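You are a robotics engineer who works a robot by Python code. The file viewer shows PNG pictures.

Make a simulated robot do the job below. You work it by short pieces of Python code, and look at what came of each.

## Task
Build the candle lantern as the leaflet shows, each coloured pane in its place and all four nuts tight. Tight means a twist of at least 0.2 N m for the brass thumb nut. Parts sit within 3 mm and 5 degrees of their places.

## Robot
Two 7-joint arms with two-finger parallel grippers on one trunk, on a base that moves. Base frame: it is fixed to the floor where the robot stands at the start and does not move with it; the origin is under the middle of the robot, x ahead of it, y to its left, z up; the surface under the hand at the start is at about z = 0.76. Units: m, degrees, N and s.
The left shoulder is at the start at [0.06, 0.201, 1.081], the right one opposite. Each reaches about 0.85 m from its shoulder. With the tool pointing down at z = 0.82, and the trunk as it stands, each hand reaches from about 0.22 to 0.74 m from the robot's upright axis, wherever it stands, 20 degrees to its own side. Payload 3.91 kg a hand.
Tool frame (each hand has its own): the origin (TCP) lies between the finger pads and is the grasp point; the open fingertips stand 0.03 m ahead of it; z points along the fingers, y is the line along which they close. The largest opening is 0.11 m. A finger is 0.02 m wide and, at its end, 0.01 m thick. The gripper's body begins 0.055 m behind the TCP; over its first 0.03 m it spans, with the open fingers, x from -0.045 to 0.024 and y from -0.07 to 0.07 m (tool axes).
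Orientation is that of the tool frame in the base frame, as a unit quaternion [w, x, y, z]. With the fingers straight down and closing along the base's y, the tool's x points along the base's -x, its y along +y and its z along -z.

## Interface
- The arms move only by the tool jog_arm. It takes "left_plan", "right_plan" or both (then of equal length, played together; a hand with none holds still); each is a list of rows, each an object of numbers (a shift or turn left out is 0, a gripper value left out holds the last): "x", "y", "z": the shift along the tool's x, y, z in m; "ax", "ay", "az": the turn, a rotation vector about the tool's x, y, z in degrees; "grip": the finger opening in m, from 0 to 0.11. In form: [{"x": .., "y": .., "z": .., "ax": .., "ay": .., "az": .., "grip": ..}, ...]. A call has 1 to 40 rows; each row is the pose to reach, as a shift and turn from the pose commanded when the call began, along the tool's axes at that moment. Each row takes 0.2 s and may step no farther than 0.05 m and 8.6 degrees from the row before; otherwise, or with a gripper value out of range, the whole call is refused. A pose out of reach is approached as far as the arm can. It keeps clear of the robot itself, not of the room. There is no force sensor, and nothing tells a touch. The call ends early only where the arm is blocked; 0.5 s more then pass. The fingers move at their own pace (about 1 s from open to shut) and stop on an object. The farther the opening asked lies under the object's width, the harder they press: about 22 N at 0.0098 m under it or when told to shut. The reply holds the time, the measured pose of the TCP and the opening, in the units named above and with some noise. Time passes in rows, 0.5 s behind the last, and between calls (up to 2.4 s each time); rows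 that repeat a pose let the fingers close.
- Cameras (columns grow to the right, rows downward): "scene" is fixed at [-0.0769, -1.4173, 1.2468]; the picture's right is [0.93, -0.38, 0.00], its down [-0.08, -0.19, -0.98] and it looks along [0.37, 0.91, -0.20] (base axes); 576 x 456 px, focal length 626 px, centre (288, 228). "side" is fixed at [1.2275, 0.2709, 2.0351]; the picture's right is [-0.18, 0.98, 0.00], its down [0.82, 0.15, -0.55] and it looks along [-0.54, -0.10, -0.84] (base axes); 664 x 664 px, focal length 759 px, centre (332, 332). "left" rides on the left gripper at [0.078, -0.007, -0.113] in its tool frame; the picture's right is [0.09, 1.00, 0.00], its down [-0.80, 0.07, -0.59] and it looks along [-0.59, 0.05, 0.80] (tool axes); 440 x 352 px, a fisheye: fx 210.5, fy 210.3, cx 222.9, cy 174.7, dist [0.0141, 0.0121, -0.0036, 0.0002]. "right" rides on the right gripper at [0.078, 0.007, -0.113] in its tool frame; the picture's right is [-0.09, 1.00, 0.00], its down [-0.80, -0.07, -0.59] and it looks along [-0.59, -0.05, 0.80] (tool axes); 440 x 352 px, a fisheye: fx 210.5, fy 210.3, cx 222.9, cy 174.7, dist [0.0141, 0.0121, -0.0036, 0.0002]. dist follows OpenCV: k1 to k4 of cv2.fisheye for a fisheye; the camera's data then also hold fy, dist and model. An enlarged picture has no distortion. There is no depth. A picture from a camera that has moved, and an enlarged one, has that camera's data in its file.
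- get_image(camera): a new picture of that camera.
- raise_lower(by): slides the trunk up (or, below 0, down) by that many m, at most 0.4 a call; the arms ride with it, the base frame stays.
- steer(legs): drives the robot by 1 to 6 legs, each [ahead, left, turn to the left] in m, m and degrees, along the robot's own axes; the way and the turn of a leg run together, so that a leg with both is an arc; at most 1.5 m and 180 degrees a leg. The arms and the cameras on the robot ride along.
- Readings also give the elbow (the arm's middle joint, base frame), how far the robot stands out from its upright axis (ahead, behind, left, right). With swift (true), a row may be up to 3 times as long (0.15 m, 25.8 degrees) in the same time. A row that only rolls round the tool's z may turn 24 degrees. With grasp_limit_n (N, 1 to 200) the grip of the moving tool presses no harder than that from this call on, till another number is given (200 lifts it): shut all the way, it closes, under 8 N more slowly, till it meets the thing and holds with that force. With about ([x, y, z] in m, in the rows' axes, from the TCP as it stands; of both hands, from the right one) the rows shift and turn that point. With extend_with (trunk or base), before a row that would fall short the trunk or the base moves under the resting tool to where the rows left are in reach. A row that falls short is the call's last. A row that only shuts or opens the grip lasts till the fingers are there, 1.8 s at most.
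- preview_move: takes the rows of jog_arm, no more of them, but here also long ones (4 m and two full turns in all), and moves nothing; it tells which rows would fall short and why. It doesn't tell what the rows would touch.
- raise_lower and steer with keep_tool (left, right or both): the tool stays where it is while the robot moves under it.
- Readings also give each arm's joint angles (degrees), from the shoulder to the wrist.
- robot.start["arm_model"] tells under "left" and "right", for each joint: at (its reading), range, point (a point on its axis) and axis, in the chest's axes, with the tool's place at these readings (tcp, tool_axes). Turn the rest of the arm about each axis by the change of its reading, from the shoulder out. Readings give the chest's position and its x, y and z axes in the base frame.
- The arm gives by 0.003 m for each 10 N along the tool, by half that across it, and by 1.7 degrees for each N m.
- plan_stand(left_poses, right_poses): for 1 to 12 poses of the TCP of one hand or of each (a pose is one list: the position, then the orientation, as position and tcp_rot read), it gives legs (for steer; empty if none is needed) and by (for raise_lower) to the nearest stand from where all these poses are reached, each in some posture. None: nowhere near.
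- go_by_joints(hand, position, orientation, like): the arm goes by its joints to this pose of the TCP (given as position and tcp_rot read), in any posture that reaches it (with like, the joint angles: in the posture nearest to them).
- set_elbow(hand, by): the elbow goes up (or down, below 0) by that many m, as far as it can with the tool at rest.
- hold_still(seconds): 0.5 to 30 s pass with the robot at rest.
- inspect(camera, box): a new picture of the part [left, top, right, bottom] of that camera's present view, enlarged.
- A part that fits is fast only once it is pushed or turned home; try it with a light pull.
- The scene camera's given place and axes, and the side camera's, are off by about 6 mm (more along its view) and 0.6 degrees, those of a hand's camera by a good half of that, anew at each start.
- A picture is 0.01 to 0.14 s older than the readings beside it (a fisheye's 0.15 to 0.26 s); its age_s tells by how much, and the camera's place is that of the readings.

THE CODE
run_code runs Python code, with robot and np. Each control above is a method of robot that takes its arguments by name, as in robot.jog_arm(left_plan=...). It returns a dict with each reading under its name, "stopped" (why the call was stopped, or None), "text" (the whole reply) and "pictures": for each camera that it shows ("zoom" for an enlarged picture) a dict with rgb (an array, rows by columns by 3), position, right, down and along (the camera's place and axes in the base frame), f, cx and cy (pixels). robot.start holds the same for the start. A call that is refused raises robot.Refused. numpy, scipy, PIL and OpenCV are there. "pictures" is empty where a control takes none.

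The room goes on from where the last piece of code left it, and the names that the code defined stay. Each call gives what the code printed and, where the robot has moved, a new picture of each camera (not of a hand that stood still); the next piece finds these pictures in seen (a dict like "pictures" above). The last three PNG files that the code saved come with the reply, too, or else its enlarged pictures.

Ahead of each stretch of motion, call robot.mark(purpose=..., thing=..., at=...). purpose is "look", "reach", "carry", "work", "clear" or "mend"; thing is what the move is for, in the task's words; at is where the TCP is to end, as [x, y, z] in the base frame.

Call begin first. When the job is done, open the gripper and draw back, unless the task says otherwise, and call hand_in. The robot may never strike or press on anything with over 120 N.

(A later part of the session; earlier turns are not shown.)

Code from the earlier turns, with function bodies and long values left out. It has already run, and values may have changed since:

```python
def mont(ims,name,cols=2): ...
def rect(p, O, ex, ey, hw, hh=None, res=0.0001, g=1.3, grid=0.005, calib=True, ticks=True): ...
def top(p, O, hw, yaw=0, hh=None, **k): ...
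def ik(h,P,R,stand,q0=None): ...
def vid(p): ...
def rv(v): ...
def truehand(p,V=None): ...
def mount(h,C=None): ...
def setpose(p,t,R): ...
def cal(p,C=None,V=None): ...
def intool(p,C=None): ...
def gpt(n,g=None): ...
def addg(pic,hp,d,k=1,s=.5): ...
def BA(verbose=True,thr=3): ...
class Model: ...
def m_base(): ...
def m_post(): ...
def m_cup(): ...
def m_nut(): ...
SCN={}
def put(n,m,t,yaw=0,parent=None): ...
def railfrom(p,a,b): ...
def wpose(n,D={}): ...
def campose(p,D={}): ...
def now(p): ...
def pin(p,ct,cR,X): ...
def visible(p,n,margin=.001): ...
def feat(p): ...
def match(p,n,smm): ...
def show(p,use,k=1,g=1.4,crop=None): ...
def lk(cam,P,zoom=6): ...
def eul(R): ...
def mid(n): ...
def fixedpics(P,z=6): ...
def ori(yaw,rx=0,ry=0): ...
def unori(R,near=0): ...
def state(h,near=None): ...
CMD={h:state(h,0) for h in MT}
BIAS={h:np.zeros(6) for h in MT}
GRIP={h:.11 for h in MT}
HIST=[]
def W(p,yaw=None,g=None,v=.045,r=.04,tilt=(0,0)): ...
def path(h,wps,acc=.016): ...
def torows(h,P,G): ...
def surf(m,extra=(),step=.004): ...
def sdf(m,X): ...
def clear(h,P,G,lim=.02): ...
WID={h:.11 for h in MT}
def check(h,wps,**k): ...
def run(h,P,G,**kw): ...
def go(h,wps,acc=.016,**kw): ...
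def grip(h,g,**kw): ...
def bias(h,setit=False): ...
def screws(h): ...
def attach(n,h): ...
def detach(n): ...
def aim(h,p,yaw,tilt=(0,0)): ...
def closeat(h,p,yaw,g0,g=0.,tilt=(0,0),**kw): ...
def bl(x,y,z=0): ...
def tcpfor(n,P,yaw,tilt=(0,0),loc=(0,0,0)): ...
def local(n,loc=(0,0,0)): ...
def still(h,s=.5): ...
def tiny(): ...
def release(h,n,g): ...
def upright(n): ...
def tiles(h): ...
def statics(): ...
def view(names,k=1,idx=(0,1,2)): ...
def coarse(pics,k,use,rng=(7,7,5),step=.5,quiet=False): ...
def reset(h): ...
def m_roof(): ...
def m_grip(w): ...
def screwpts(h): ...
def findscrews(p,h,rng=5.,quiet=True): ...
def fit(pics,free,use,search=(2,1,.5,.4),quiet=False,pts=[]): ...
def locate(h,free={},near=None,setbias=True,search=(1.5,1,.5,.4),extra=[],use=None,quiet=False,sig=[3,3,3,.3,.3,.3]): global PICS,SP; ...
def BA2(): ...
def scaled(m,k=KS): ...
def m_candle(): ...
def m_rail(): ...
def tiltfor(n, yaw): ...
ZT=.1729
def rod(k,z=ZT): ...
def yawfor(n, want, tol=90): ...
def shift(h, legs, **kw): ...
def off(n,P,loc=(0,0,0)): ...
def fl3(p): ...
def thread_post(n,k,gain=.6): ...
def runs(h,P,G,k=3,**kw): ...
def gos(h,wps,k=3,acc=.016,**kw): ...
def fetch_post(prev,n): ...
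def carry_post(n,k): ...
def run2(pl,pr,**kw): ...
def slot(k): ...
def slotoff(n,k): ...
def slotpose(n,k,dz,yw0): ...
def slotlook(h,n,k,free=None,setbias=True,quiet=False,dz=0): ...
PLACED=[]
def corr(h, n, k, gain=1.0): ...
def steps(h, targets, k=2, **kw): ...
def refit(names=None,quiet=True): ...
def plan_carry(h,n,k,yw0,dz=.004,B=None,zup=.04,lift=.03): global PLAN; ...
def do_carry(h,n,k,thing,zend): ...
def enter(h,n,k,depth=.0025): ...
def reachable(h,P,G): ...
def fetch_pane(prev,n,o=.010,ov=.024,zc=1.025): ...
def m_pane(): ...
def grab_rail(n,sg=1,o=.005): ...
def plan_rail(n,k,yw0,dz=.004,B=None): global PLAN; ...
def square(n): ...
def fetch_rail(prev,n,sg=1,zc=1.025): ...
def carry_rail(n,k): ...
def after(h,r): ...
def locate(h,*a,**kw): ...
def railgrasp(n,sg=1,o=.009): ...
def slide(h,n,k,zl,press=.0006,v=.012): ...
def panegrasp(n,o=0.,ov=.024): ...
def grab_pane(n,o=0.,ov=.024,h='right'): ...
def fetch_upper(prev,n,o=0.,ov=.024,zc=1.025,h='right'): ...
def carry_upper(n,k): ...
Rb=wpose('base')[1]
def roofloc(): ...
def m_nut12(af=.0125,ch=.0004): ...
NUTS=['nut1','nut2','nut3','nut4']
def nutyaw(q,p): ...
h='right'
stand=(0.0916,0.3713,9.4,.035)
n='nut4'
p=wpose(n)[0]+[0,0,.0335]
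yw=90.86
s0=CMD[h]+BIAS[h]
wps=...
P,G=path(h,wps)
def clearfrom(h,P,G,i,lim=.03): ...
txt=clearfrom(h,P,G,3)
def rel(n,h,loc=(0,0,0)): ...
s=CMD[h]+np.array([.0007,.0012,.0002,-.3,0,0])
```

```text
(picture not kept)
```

```python
grip(h,0.); locate(h,{n:[.5,.5,.2,.3,.3,3]},near=wpose(n)[0]+[0,0,.01]); print(rel(n,h,(0,0,.009)))
attach(n,h)
fit([lk('side',bl(0,0,.16),5),lk('scene',bl(0,0,.15),6)],{'roof':[.5,.5,.3,.2,.2,.3]},['roof'],search=(1,.5,.4),quiet=True); print('roof',local('roof'))
view([n,'right'])
RK='C'; yw=195.
BIAS[h]=np.array([.0002,-.0006,.0004,-.1,-.25,.1])
s0=CMD[h]+BIAS[h]
tgt=tcpfor(n,rod(RK,ZT+.004),yw); print(tgt)
wps=[W(s0[:3]+[0,-.003,.06],s0[3],v=.03,r=.03),W([.60,.275,.99],130,v=.045,r=.05),W(tgt+[0,0,.03],yw,v=.04,r=.02),W(tgt,yw,v=.01,r=0)]
P,G=path(h,wps); print(len(P)); print(np.round(P[:,:4],4)); print(clear(h,P,G,.03)); print(reachable(h,P,G))
```

```text
t 340.2 right aim [ 0.5712  0.2912  0.8031 90.8453 -0.0355 -0.2744] read-aim [ 0.5  1.1 -0.6 -0.1  0.1  0. ] w 0.0238 q [2.4, 59.2, 3.5, 100.4, -51.2, 30.0, -34.8] trunk 0.031
 coarse right [ 0.  0. -1.] score 6.7 next 4.7
 fit right [ 0.08 -0.09  0.87 -0.19 -0.03  0.02] sd [0.11 0.4  0.19 0.2  0.08 0.11]
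 fit nut4 [ 0.28 -0.12  0.06 -0.02  0.03  0.16] sd [0.14 0.37 0.14 0.29 0.29 1.75]
   right/nut4:61,0.08 scene/nut4:40,0.36 right/nut3:69,0.30
   screws px sc(-0.1,-0.1) sc(0.0,-0.0) sc(0.1,0.2) sc(0.0,0.1)
  true [ 0.5714  0.2909  0.8031 90.7984 -0.1662 -0.225 ] true-cmd [ 0.14 -2.26  0.53 -0.04 -0.46 -0.11]
(array([-0.27,  0.15, 24.48]), array([-179.85,   -0.26,  -90.21]))
roof (array([  0.11,  -0.91, 152.89]), array([ 0.04, -0.  ,  0.11]))
[0.6816 0.3787 1.0027]
21
[[  0.5713   0.2928   0.81    90.8391]
 [  0.5713   0.2917   0.8324  90.8391]
 [  0.5724   0.2899   0.8615  92.4249]
 [  0.5772   0.2872   0.8886  98.9117]
 [  0.5828   0.2843   0.9137 106.6579]
 [  0.5884   0.2814   0.9388 114.4041]
 [  0.594    0.2786   0.9638 122.1504]
 [  0.6007   0.2798   0.9833 129.7973]
 [  0.6081   0.2864   0.9935 136.6862]
 [  0.6167   0.2971   0.9985 143.5717]
 [  0.6254   0.3081   1.003  150.4573]
 [  0.634    0.3191   1.0075 157.3428]
 [  0.6426   0.3301   1.012  164.2283]
 [  0.6513   0.3411   1.0166 171.1139]
 [  0.6599   0.352    1.0211 177.9994]
 [  0.6686   0.363    1.0256 184.8849]
 [  0.676    0.3725   1.0295 190.7968]
 [  0.6801   0.3777   1.0278 194.0701]
 [  0.6813   0.3792   1.0186 195.0428]
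 [  0.6814   0.3793   1.0089 195.1   ]
 [  0.6814   0.3793   1.0023 195.1   ]]
hand-mat:6.1@0 hand-roof:18.9@0 nut4-mat:2.6@0 hand-base:12.3@20 nut4-base:6.7@20 nut4-roof:16.0@20 nut4-post2:23.9@20 nut4-Y1:24.4@20 nut4-B2:25.3@20 hand-post2:27.5@20 hand-Y1:28.4@20 hand-B2:28.7@20
True
at 340 s; pictures: scene, right, side, a.png
```

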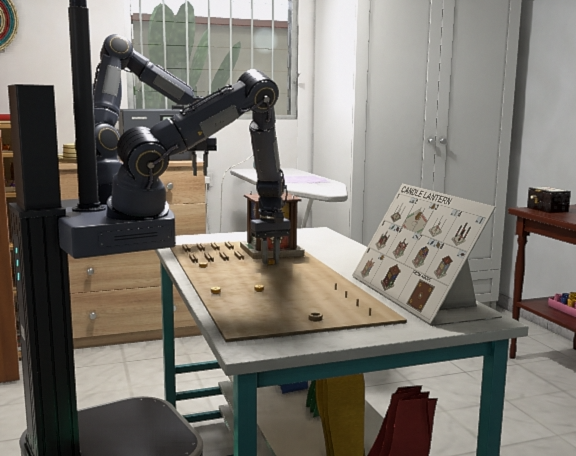

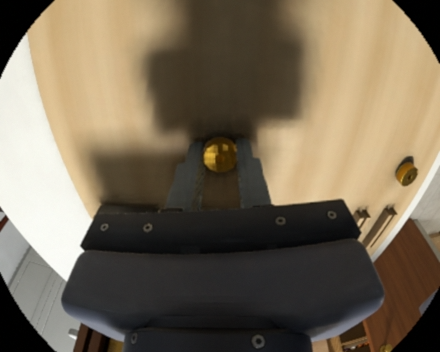

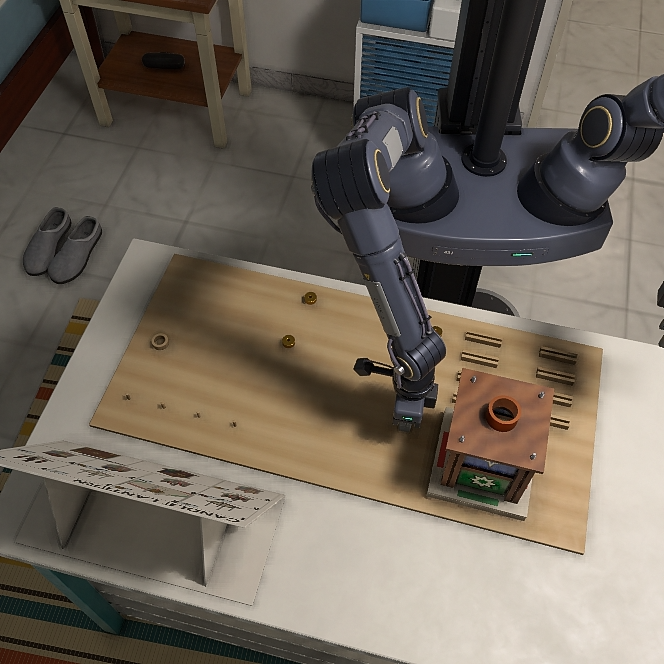

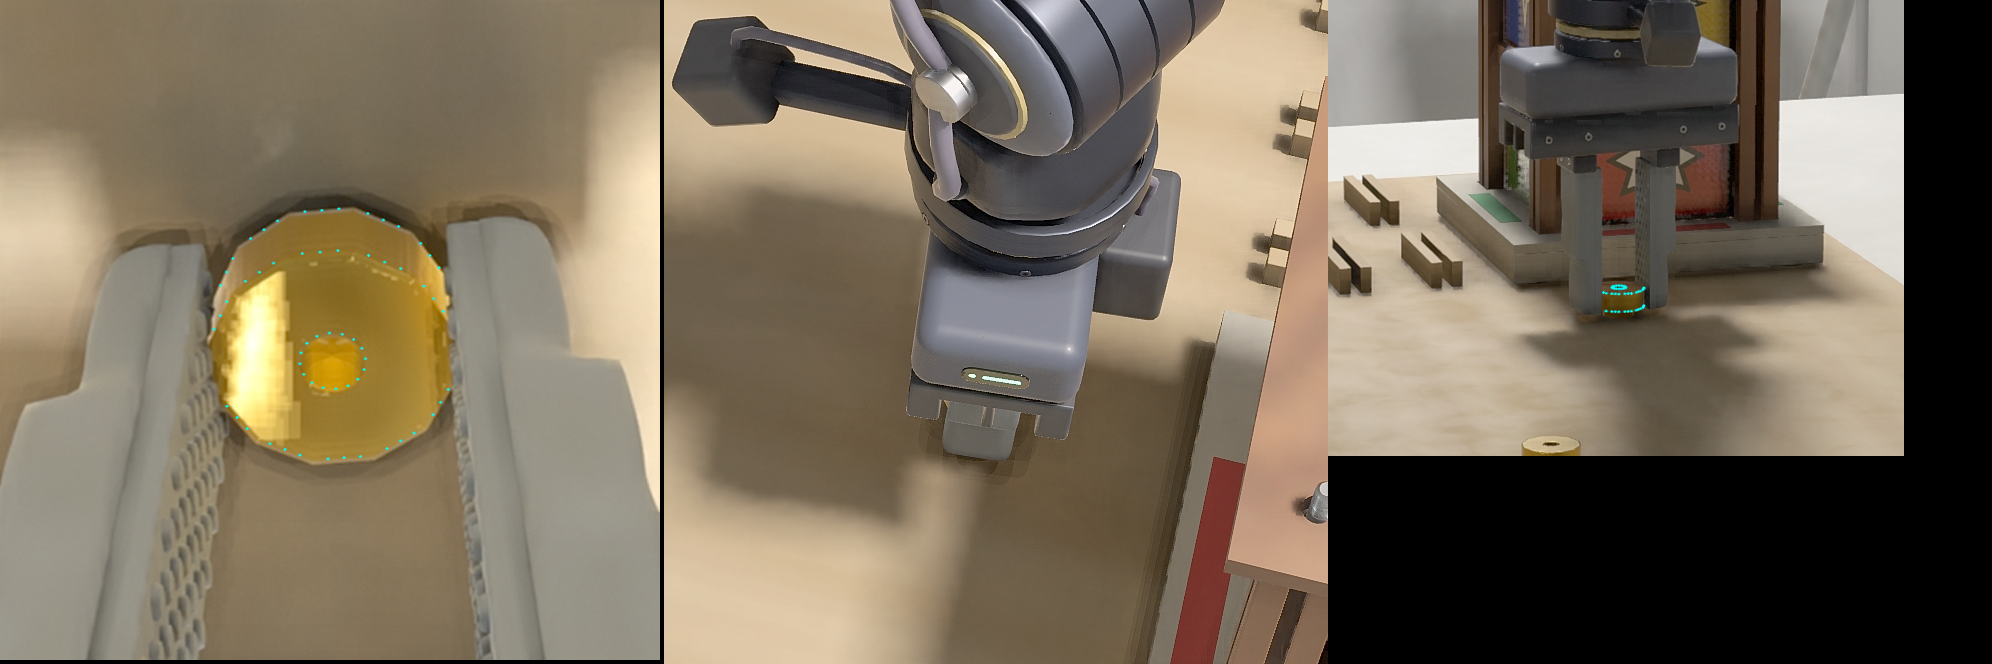

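```python
ims=[];REF={}
for k in 'ABCD':
    ps=lk('side',rod(k,ZT),6); ims.append(top(ps,rod(k,ZT),.01,res=.00005,g=1.1,grid=.002)); REF[k]=ps
for k in 'ABCD':
    pc=lk('scene',rod(k,ZT),6); d=rod(k,ZT)-cal(pc)['position']; e=np.cross(d,[0,0,1]); e/=np.linalg.norm(e)
    ims.append(rect(pc,rod(k,ZT),e,[0,0,-1],.01,res=.00005,g=1.1,grid=.002))
mont(ims,'b.png',4)
REF['base_side']=lk('side',bl(0,0,.05),4); REF['base_scene']=lk('scene',bl(0,0,.08),6)
robot.mark(purpose='carry',thing='brass thumb nut',at=fl3(tgt-[0,0,.004]))
runs(h,P,G,k=3)
locate(h,{n:[.3,.3,.3,.3,.3,1]},near=rod(RK,ZT+.008)); print(rel(n,h,(0,0,.009)), local(n))
view([n,'right','roof','base'])
```

```text
t 345.1 right aim [  0.6816   0.3787   1.0027 195.       0.       0.    ] read-aim [ 0.8 -0.2 -1.   0.1  0.  -0.1] w 0.0238 q [3.7, 57.8, 35.6, 67.3, -50.3, 76.3, -146.8] trunk 0.031
 fit right [ 0.32 -0.02  0.01 -0.01 -0.22 -0.04] sd [0.04 0.03 0.08 0.01 0.02 0.03]
 fit nut4 [-0.24 -0.12  0.09  0.01  0.23  0.07] sd [0.11 0.08 0.13 0.27 0.26 0.9 ]
   right/base:188,0.09 right/post2:126,0.25 right/nut4:65,0.14 right/roof:172,0.10 side/nut4:44,0.09 scene/nut4:27,0.26 right/post4:186,0.15 right/B2:46,0.78 right/G2:40,0.75 right/rail3:102,0.20
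   screws px si(-0.2,0.4) si(-0.0,0.2) si(0.1,-0.0) si(-0.0,-0.1) sc(0.5,1.2) sc(-0.3,-0.3) sc(0.1,-0.7)
  true [  0.6819   0.3789   1.0028 194.982   -0.0128  -0.2141] true-cmd [ 0.53 -0.43  0.49 -0.12 -0.26 -0.11]
(array([-0.54,  0.02, 24.57]), array([179.92,  -0.25, -90.14])) (array([ 55.17, -54.77, 176.9 ]), array([ -0.28,   0.32, 109.73]))
at 345 s; pictures: scene, right, side, b.png, a.png
```

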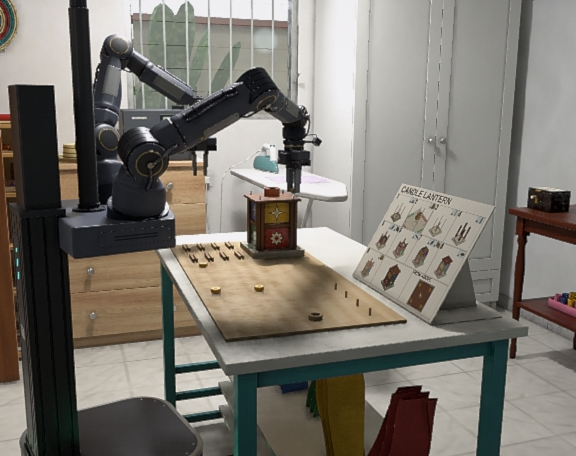

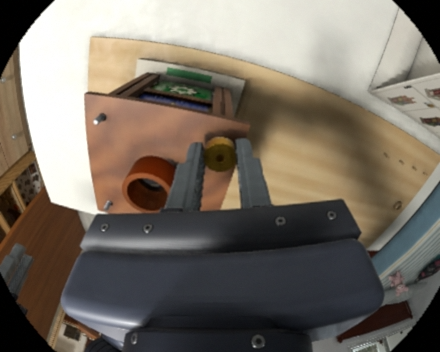

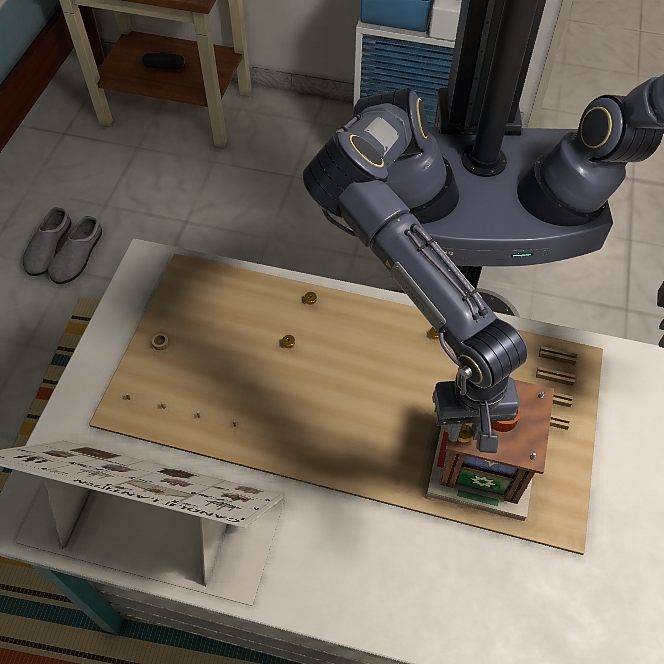

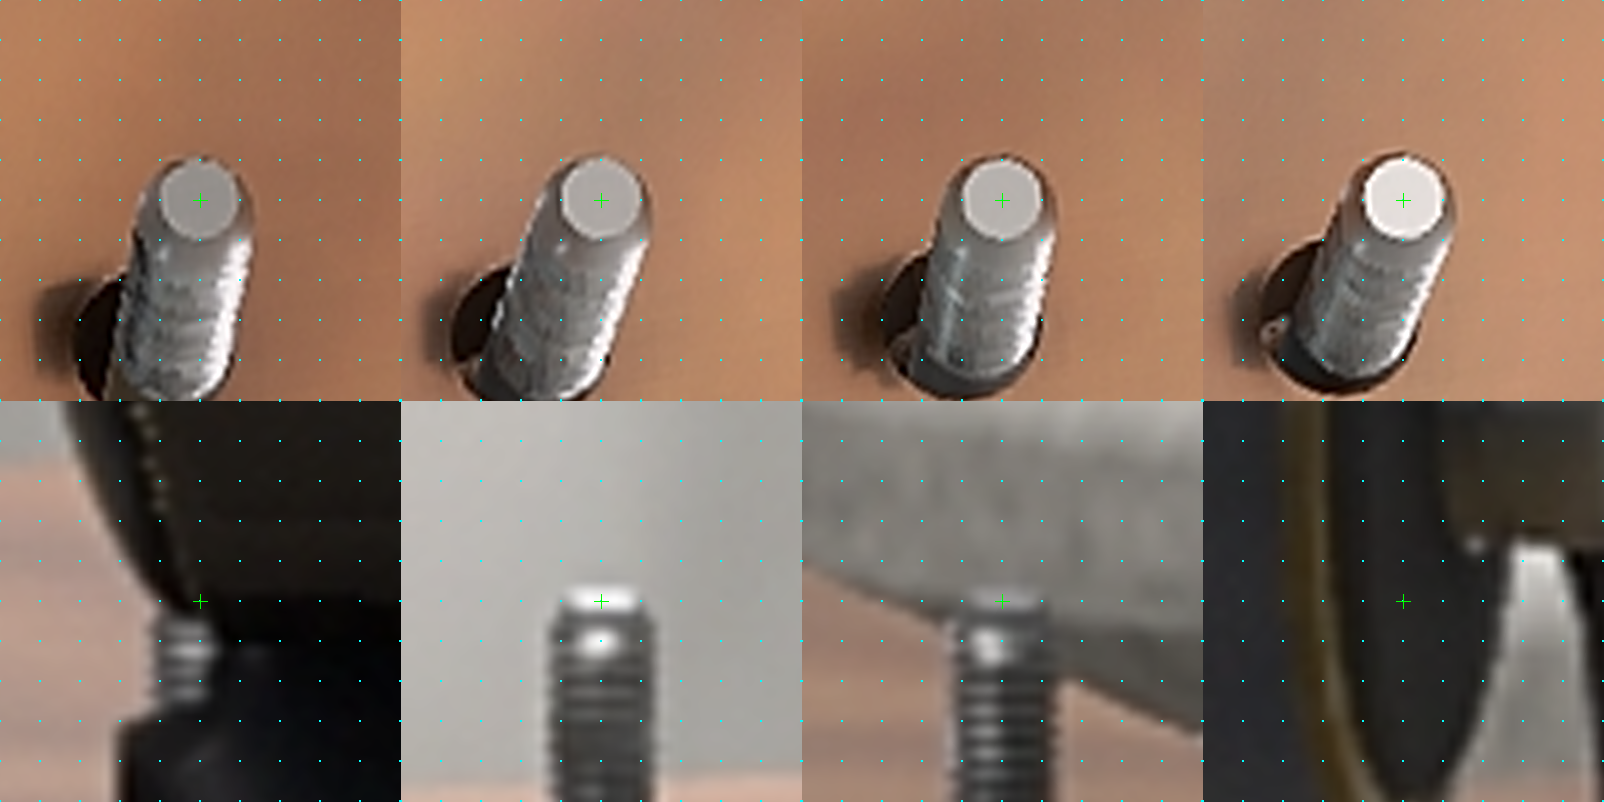

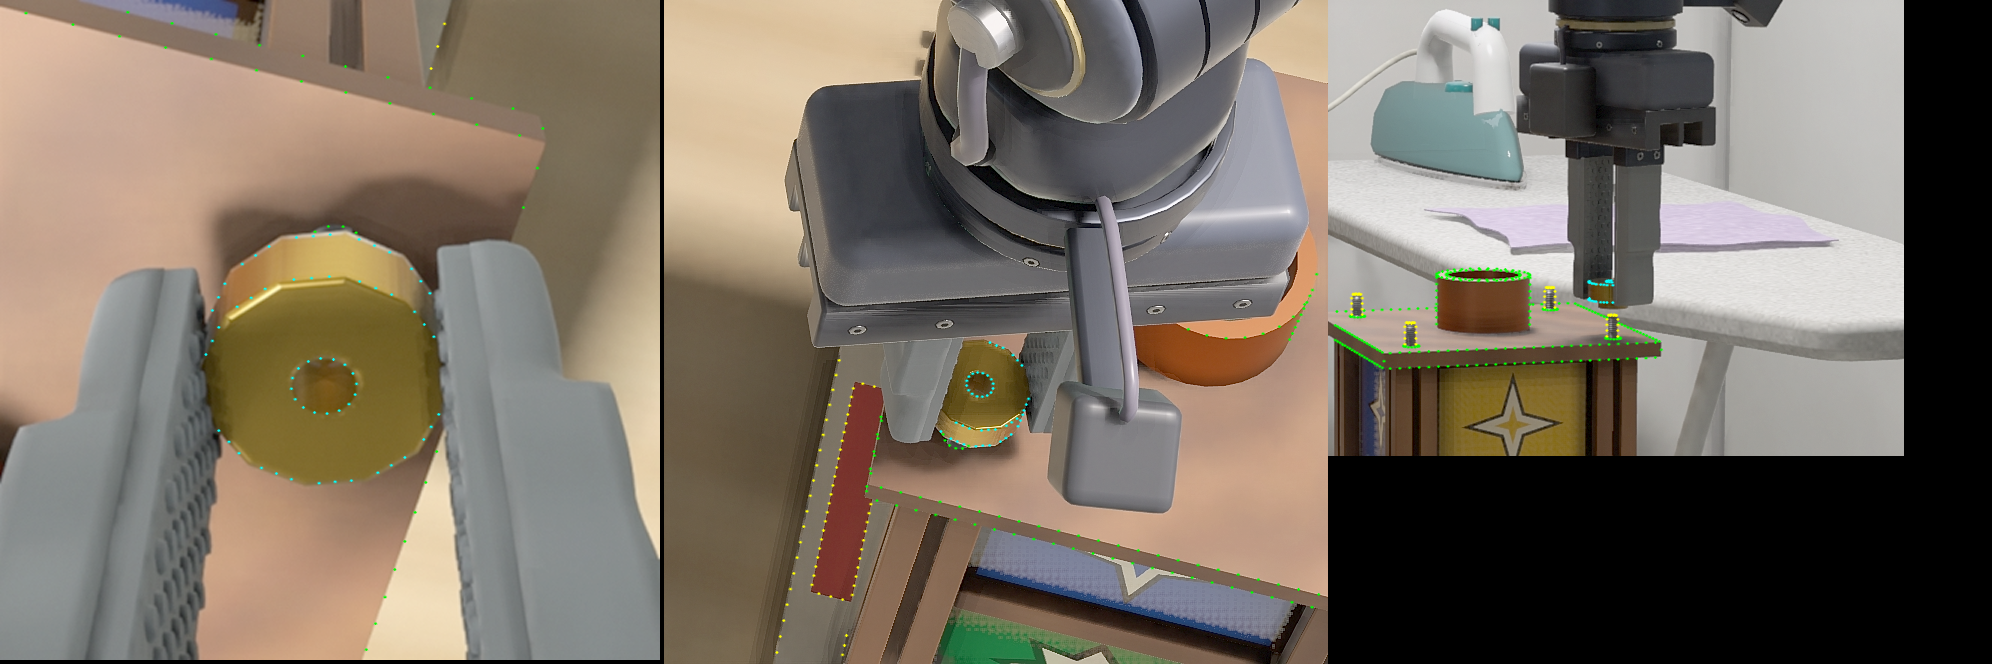

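```python
NL=[]
def nutloc(free=[.15,.1,.3,.2,.2,1],quiet=True):
    locate(h,{n:free},near=rod(RK,ZT+.005),quiet=quiet)
    l=local(n); r_=Rb.T@(rod(RK,0)-bl(0,0))*1000; e=l[0]-r_; print('  nut off rod',np.round(e[:2],2),'bottom z',l[0][2],'ang',l[1],'| in hand',rel(n,h,(0,0,.009))[0] if SCN[n]['parent'] else '')
    NL.append((n,CMD[h].copy(),state(h),e.copy(),l[1])); return e
steps(h,[(CMD[h]+np.r_[-.0001,-.0001,-.0035,0,0,0],1),(CMD[h]+np.r_[-.0001,-.0001,-.0068,0,0,0],3)],k=2); e=nutloc()
view([n,'right','roof','base'])
```

```text
t 346.4 right aim [  0.6818   0.3788   0.996  194.982   -0.0128  -0.2141] read-aim [-0.1  0.   0.2  0.1  0.   0.1] w 0.0238 q [3.9, 58.1, 35.3, 67.8, -50.6, 75.4, -146.6] trunk 0.031
  true [  0.6815   0.3785   0.9961 194.8487   0.2048  -0.1792] true-cmd [ 0.2  -0.69  0.56 -0.25 -0.05 -0.08]
  nut off rod [-0.14 -0.07] bottom z 169.78 ang [ -0.33   0.05 109.67] | in hand [-0.45  0.1  24.97]
at 346 s; pictures: scene, right, side, a.png
```

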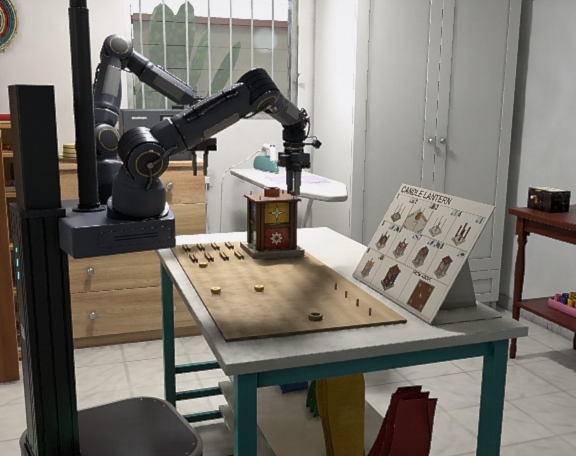

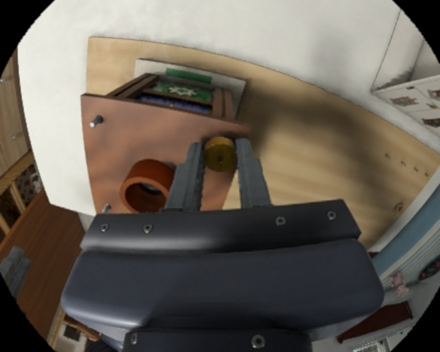

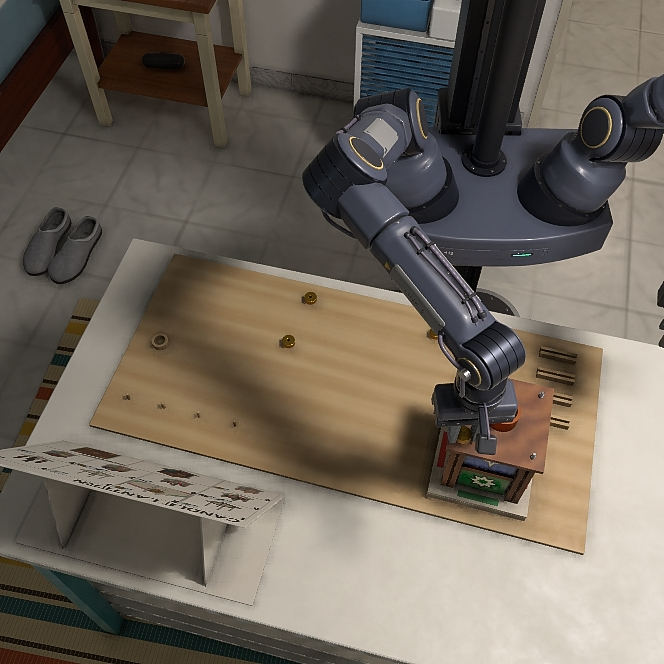

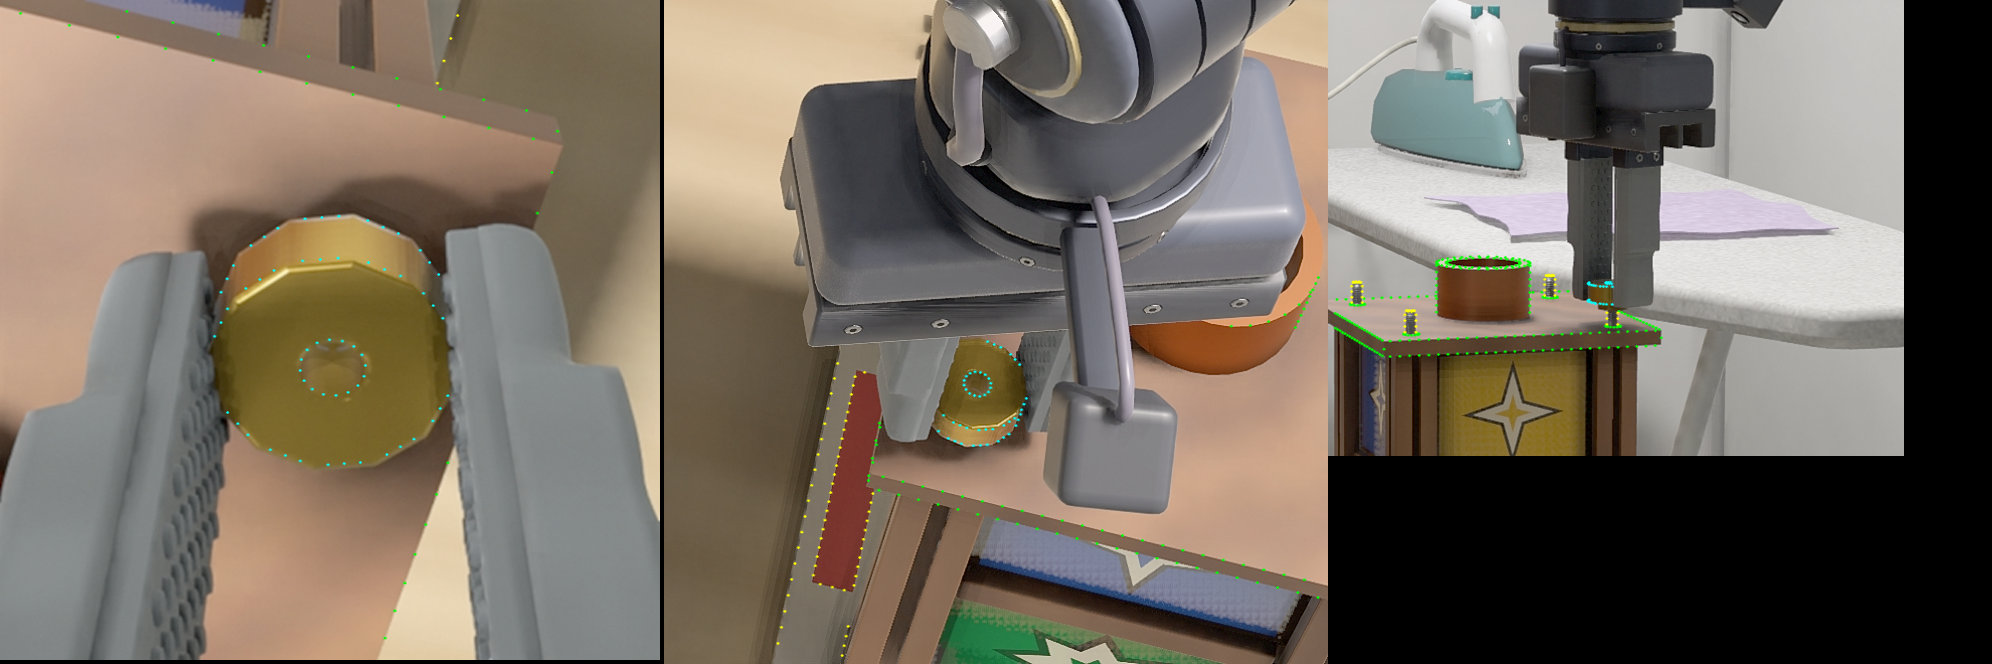

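```python
z0=state(h)[2]-CMD[h][2]
for i in range(3):
    steps(h,[(CMD[h]+np.r_[0,0,-.0025,0,0,0],2)],k=1); e=nutloc()
    gv=(state(h)[2]-CMD[h][2]-z0)*1000; print('give mm',round(gv,2))
    if gv>.7: break
view([n,'right','roof','base'])
```

```text
t 347.1 right aim [  0.6815   0.3785   0.9936 194.8487   0.2048  -0.1792] read-aim [ 0.5  0.6 -0.1  0.2 -0.2  0.1] w 0.0238 q [3.9, 58.4, 35.2, 68.0, -50.7, 75.1, -146.5] trunk 0.031
  true [  0.6814   0.3788   0.994  194.9346   0.0262  -0.1846] true-cmd [ 0.12 -0.43  0.97 -0.17 -0.22 -0.08]
  nut off rod [-0.28  0.1 ] bottom z 167.43 ang [ -0.39   0.27 109.75] | in hand [-0.51  0.06 25.22]
give mm 0.41
t 347.8 right aim [  0.6814   0.3788   0.9915 194.9346   0.0262  -0.1846] read-aim [ 0.2 -0.1 -1.3  0.1 -0.1  0.2] w 0.0241 q [3.9, 58.6, 35.1, 67.8, -50.8, 75.0, -146.5] trunk 0.031
  true [  0.6818   0.3789   0.9911 194.8883   0.1152  -0.1835] true-cmd [ 0.51 -0.33  0.53 -0.21 -0.13 -0.08]
  nut off rod [0.07 0.25] bottom z 164.67 ang [ -0.48   0.16 109.73] | in hand [-0.55  0.09 25.04]
give mm -0.04
t 348.5 right aim [  0.6818   0.3789   0.9886 194.8883   0.1152  -0.1835] read-aim [-0.2 -0.1  1.6  0.2 -0.2  0.2] w 0.0241 q [3.9, 58.7, 35.0, 67.7, -50.8, 75.0, -146.5] trunk 0.031
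  true [  0.6817   0.3788   0.9908 194.9235  -0.0313  -0.2108] true-cmd [ 0.46 -0.41  2.8  -0.18 -0.28 -0.11]
  nut off rod [0.04 0.08] bottom z 164.66 ang [ -0.55   0.3  109.84] | in hand [-0.57  0.09 24.82]
give mm 2.24
at 349 s; pictures: scene, right, side, a.png
```

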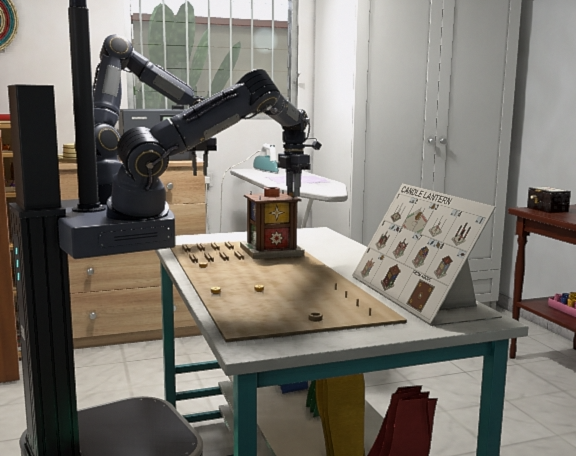

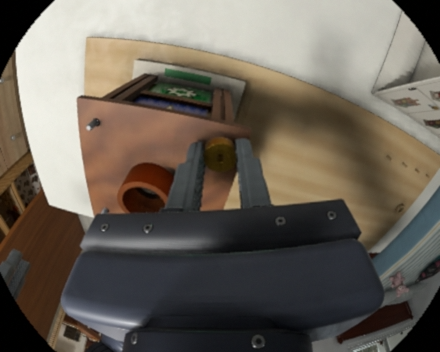

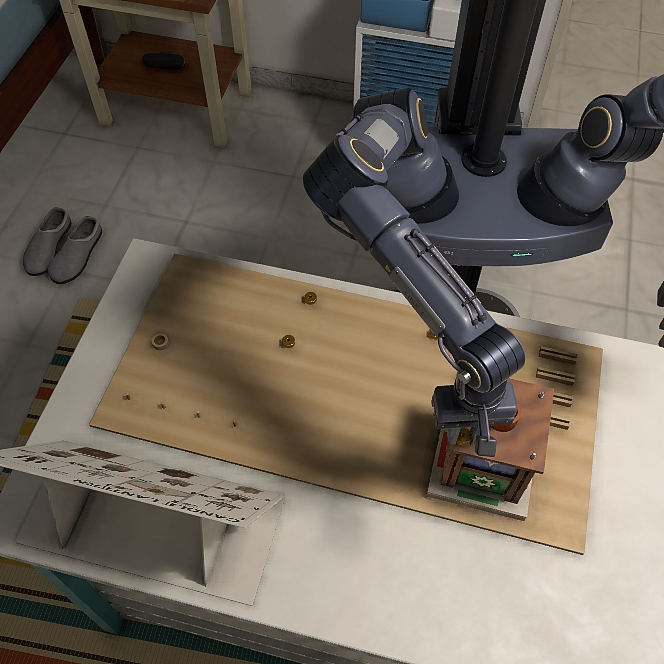

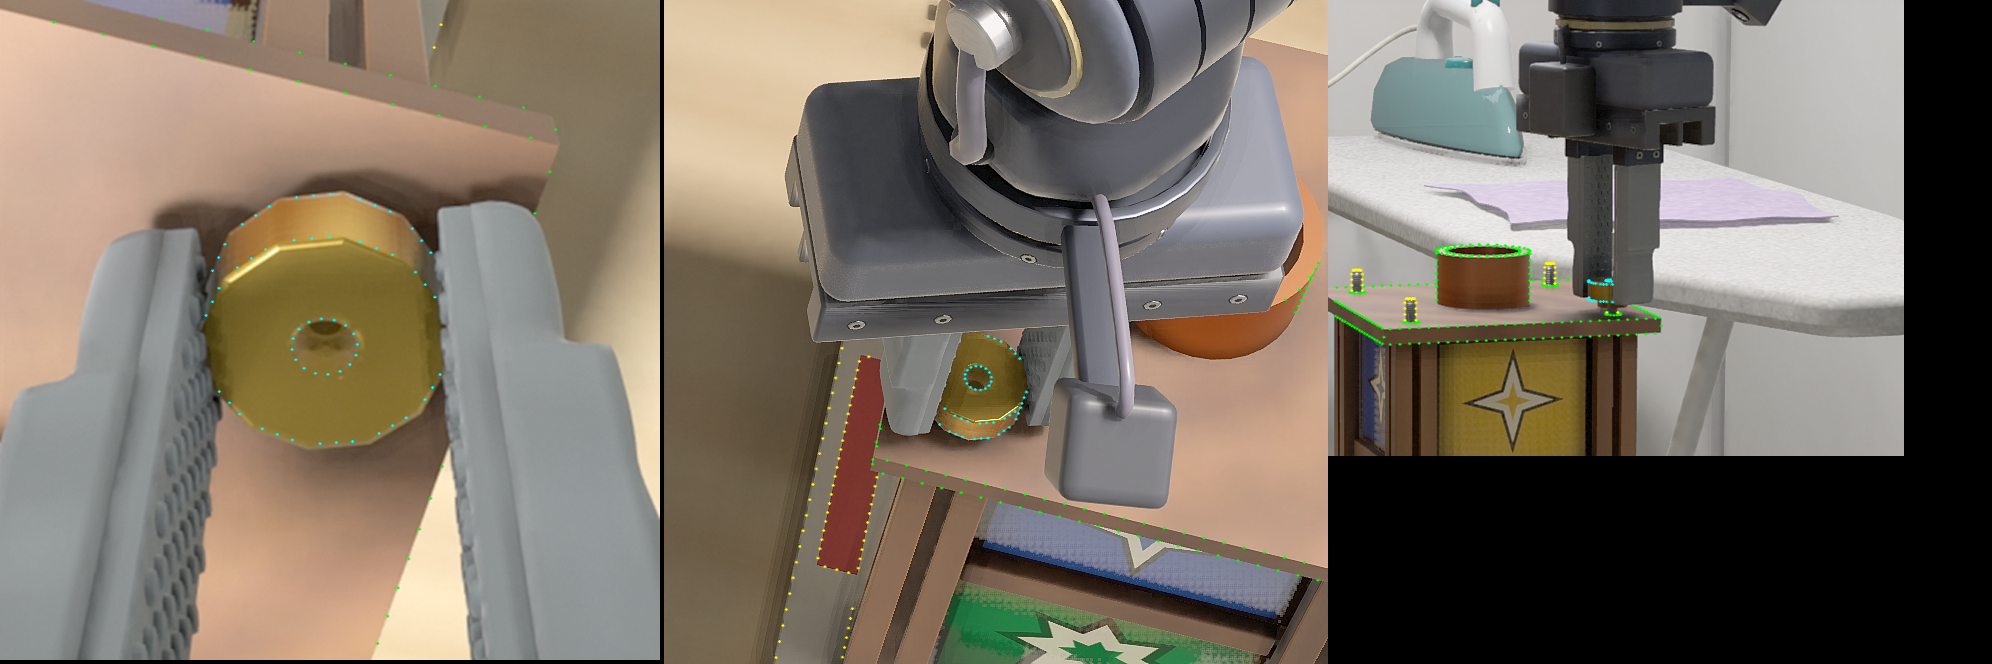

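```python
def prof(total,vmax=23.,acc=12.):
    # smooth angle profile, degrees per row
    T=abs(total)
    for N in range(1,200):
        v=np.array([min(vmax,acc*(i+.7),acc*(N-i-.3)) for i in range(N)])
        if v.sum()>=T: return np.sign(total)*np.cumsum(v*T/v.sum())
def turnrows(h,dyaw,ecc=(0,0),d=(0,0,0),vmax=23.,acc=12.,s=None):
    s=CMD[h].copy() if s is None else s; e=np.array([*ecc,0])*1e-3; c=s[:3]+ori(*s[3:])@e; P=[]
    for a in prof(dyaw,vmax,acc):
        P.append(np.r_[c-ori(s[3]+a,*s[4:])@e+np.array(d)*a/dyaw,s[3]+a,s[4:]])
    return P
Pt=turnrows(h,-330,(-.4,.05)); print(len(Pt)); print(robot.preview_move(right_plan=torows(h,Pt,[0.]*len(Pt)))['text'][:600])
robot.mark(purpose='work',thing='brass thumb nut',at=fl3(state(h)[:3]-[0,0,.004]))
Pt=turnrows(h,-120,(-.4,.05),(0,0,.0005))
try:
    runs(h,Pt,[0.]*len(Pt),k=1); e=nutloc(); view([n,'right','roof','base'])
except robot.Refused as ex: print('refused',ex)
```

```text
16
every row is in reach
t 350.3 right aim [ 0.6813  0.3783  0.9913 74.9235 -0.0313 -0.2108] read-aim [-0.2  0.4 -1.2 -0.  -0.  -0.1] w 0.0234 q [-6.3, 54.5, 14.4, 68.2, -34.0, 67.7, -34.1] trunk 0.031
 coarse right [ 1.5  1.  -0.5] score 9.6 next 9.2
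  true [ 0.6818  0.3785  0.9904 74.6888 -0.3529 -0.3589] true-cmd [ 0.95 -0.2   1.82 -0.41 -0.6  -0.26]
  nut off rod [0.66 0.36] bottom z 164.44 ang [ -0.62  -0.24 -10.1 ] | in hand [-0.56  0.08 24.56]
at 350 s; pictures: scene, right, side, a.png
```

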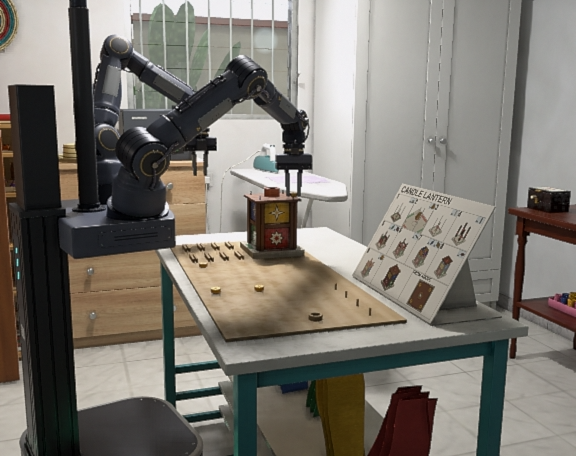

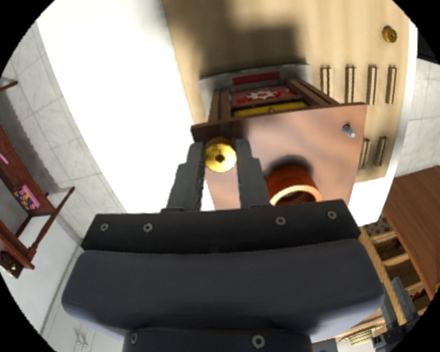

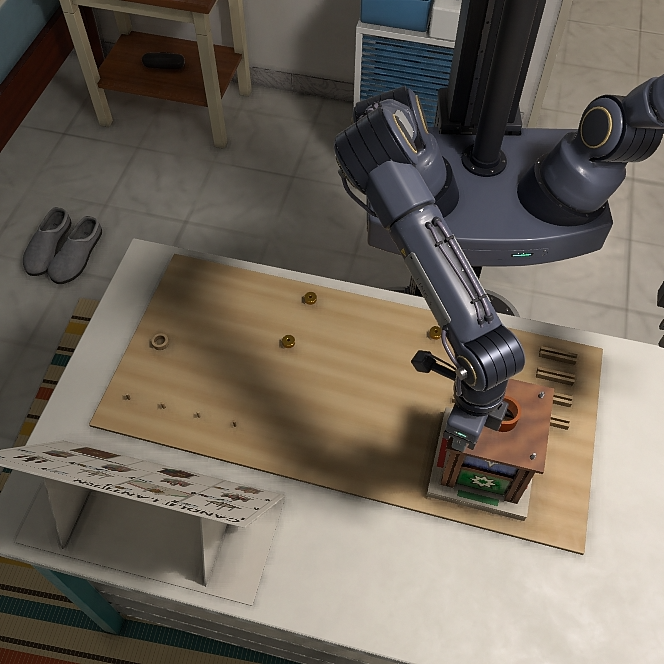

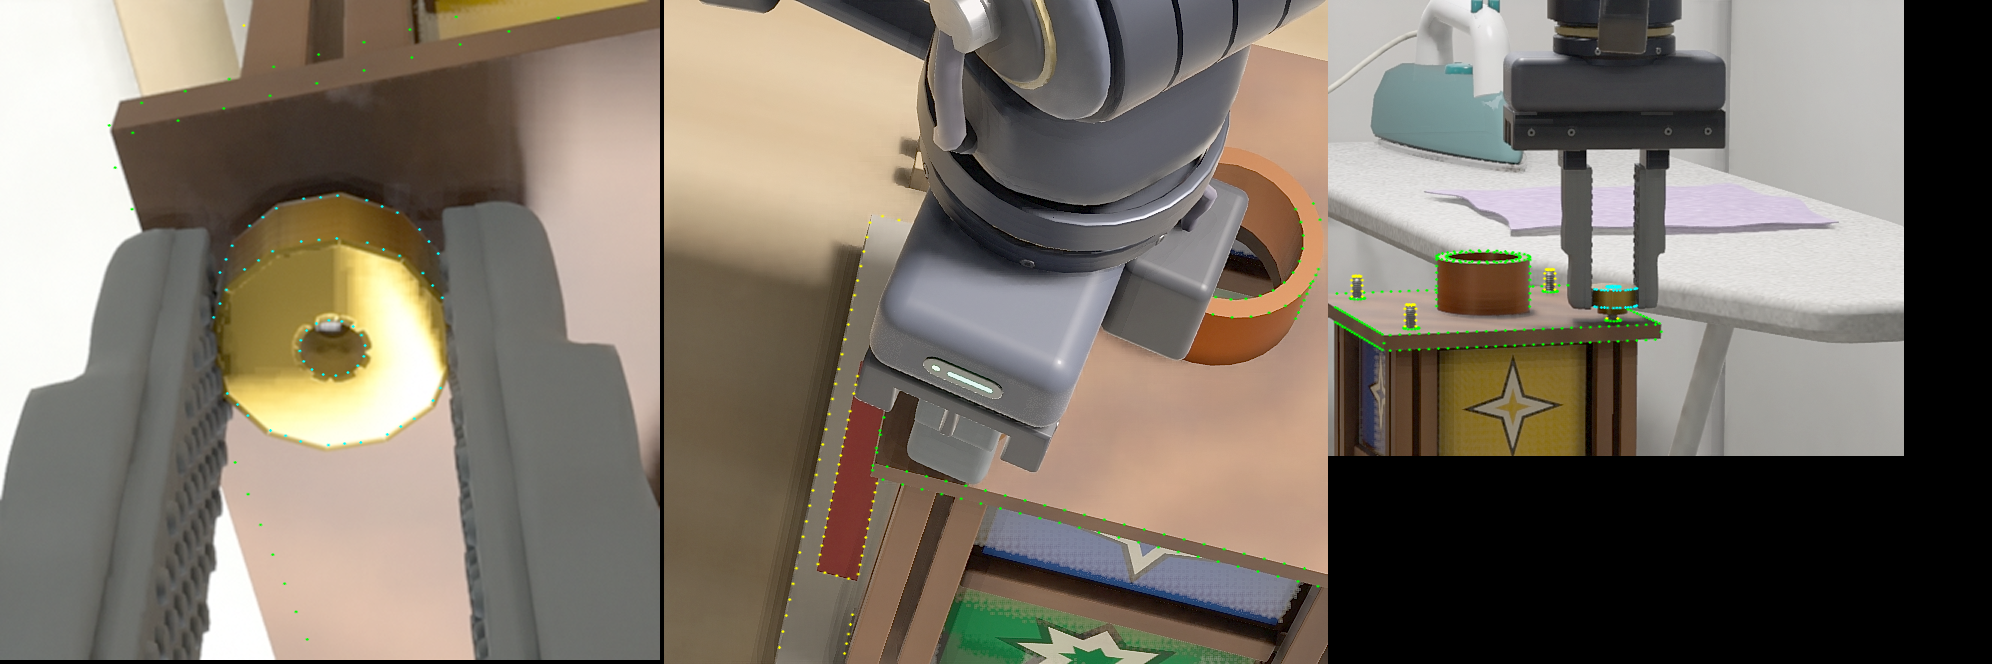

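```python
import copy
def lantern(quiet=False,keep=False):
    old={k:(SCN[k]['t'].copy(),SCN[k]['R'].copy()) for k in('base','roof')}
    ps=[lk('side',bl(0,0,.02),4),lk('side',bl(0,0,.16),5),lk('scene',bl(0,0,.15),6),lk('scene',bl(0,0,.03),6)]
    fit(ps,{'base':[2,2,.5,.3,.3,2],'roof':[2,2,.5,.3,.3,2]},['base','roof'],search=(2.5,1.5,1,.5,.4),quiet=quiet)
    out={k:(np.round((SCN[k]['t']-old[k][0])*1000,2),eul(SCN[k]['R']@old[k][1].T)) for k in old}
    if not keep:
        for k in old: SCN[k]['t'],SCN[k]['R']=old[k]
    print('  moved',out); return ps
print(SCN['base']['parent'],SCN['roof']['parent'],SCN['post1']['parent'])
ps=lantern()
mont([show(ps[0],['base','roof'],1,1.4),show(ps[1],['base','roof'],1,1.4),show(ps[3],['base','roof'],1,1.4)],'a.png',3)
```

```text
None None None
 fit base [ 0.02 -0.02  0.02 -0.03  0.02  0.03] sd [0.05 0.04 0.04 0.02 0.04 0.04]
 fit roof [-0.04  0.02 -0.04 -0.06  0.   -0.01] sd [0.05 0.03 0.05 0.04 0.04 0.03]
   side/base:308,0.07 side/roof:282,0.04 scene/base:277,0.16 scene/roof:358,0.13
  moved {'base': (array([ 0.02, -0.02,  0.02]), array([-0.03,  0.02,  0.03])), 'roof': (array([-0.04,  0.02, -0.04]), array([-0.06,  0.  , -0.01]))}
at 350 s; pictures: a.png
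```

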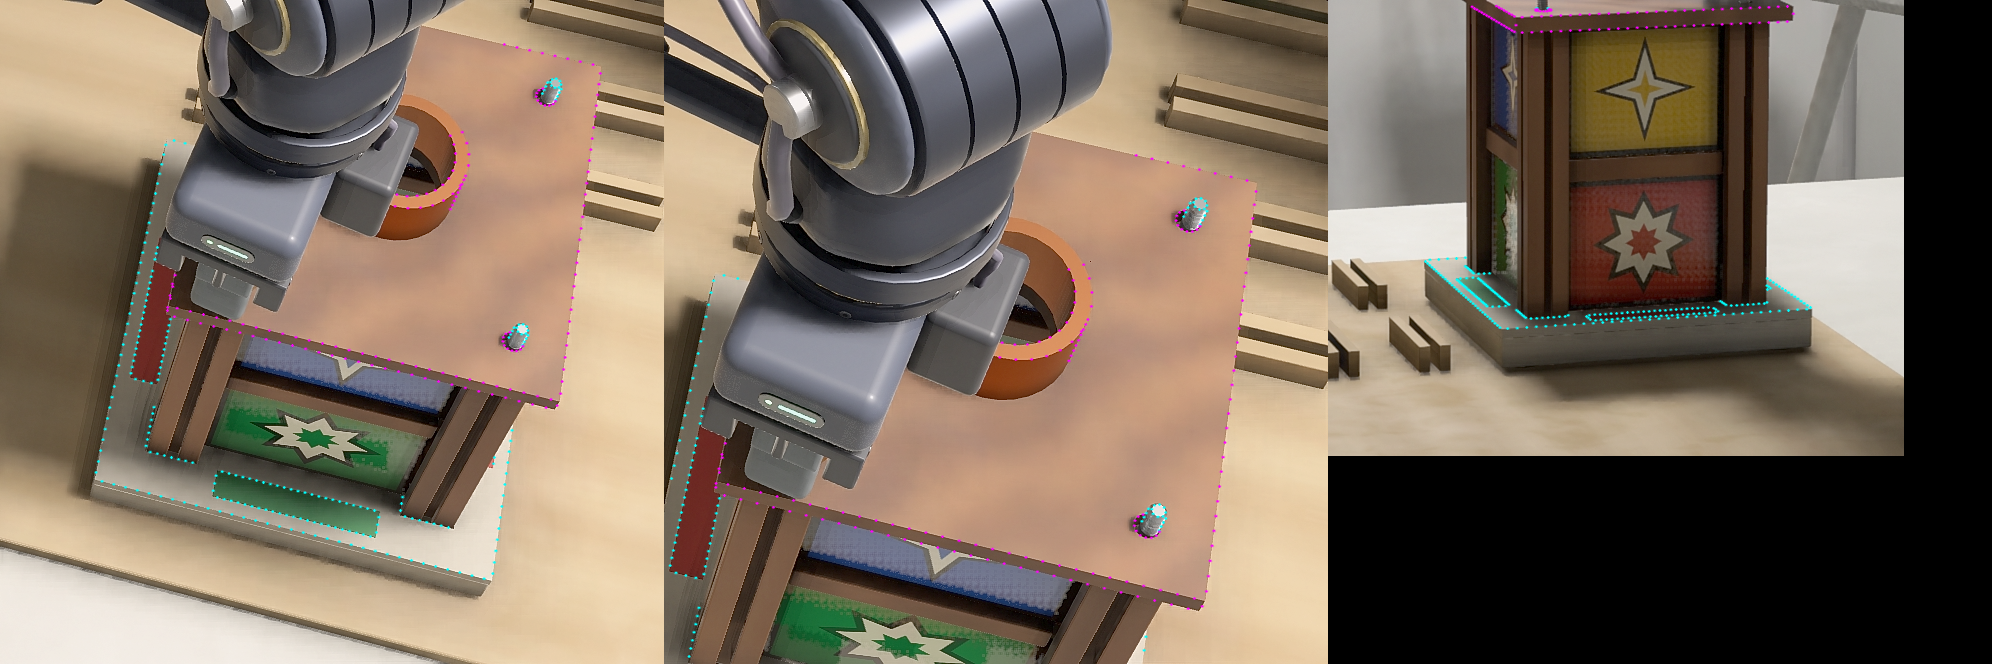

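```python
def nutloc(free=[.15,.1,.3,.2,.2,1],quiet=True,yawsig=.5):
    # the nut is on the rod: start the hand from there
    global PICS,SP
    if SCN[n]['parent']==h:
        d=rod(RK,0)-wpose(n)[0]; SCN[h]['t']=SCN[h]['t']+[d[0],d[1],0]
    near=rod(RK,ZT+.004); t,R=wpose(h); cpt=t+R@[0,0,-.015]
    sp=[lk('side',cpt,6),lk('scene',cpt,6)]; SP=findscrews(sp[0],h,5)+findscrews(sp[1],h,5)
    PICS=[lk(h,near,5)]+sp+tiles(h)
    fit(PICS,{h:[1,1,2,.3,.3,yawsig],n:free},statics(),search=(2,1.5,1,.5,.4),quiet=quiet,pts=SP); bias(h,False)
    l=local(n); r_=Rb.T@(rod(RK,0)-bl(0,0))*1000; e=l[0]-r_; print('  nut off rod',np.round(e[:2],2),'bottom z',l[0][2],'ang',l[1],'| in hand',rel(n,h,(0,0,.009)))
    NL.append((n,CMD[h].copy(),state(h),e.copy(),l[1])); return e
e=nutloc(quiet=False); view([n,'right','roof','base']); print(PICS[0].get('age_s'))
```

```text
fit right [ 0.69  0.25 -0.01 -0.04  0.02 -0.12] sd [0.07 0.12 0.09 0.06 0.04 0.08]
 fit nut4 [ 0.02 -0.   -0.04  0.02 -0.   -0.35] sd [0.09 0.07 0.12 0.18 0.19 0.92]
   right/post2:118,0.23 right/nut4:59,0.13 right/roof:84,0.46 scene/nut4:40,0.17 right/base:91,0.77 right/post1:144,0.31 right/Y1:36,0.73 right/R2:37,0.78 right/rail2:76,0.51
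   screws px sc(0.0,-0.3) sc(0.1,-0.1) sc(0.0,0.0) sc(0.0,0.3)
  true [ 0.6818  0.3784  0.9903 74.5686 -0.397  -0.3338] true-cmd [ 0.95 -0.25  1.8  -0.53 -0.65 -0.23]
  nut off rod [0.66 0.26] bottom z 164.46 ang [-0.67 -0.25 -9.87] | in hand (array([-0.54,  0.08, 24.52]), array([179.63,  -0.17, -90.95]))
0.214
at 350 s; pictures: a.png
```

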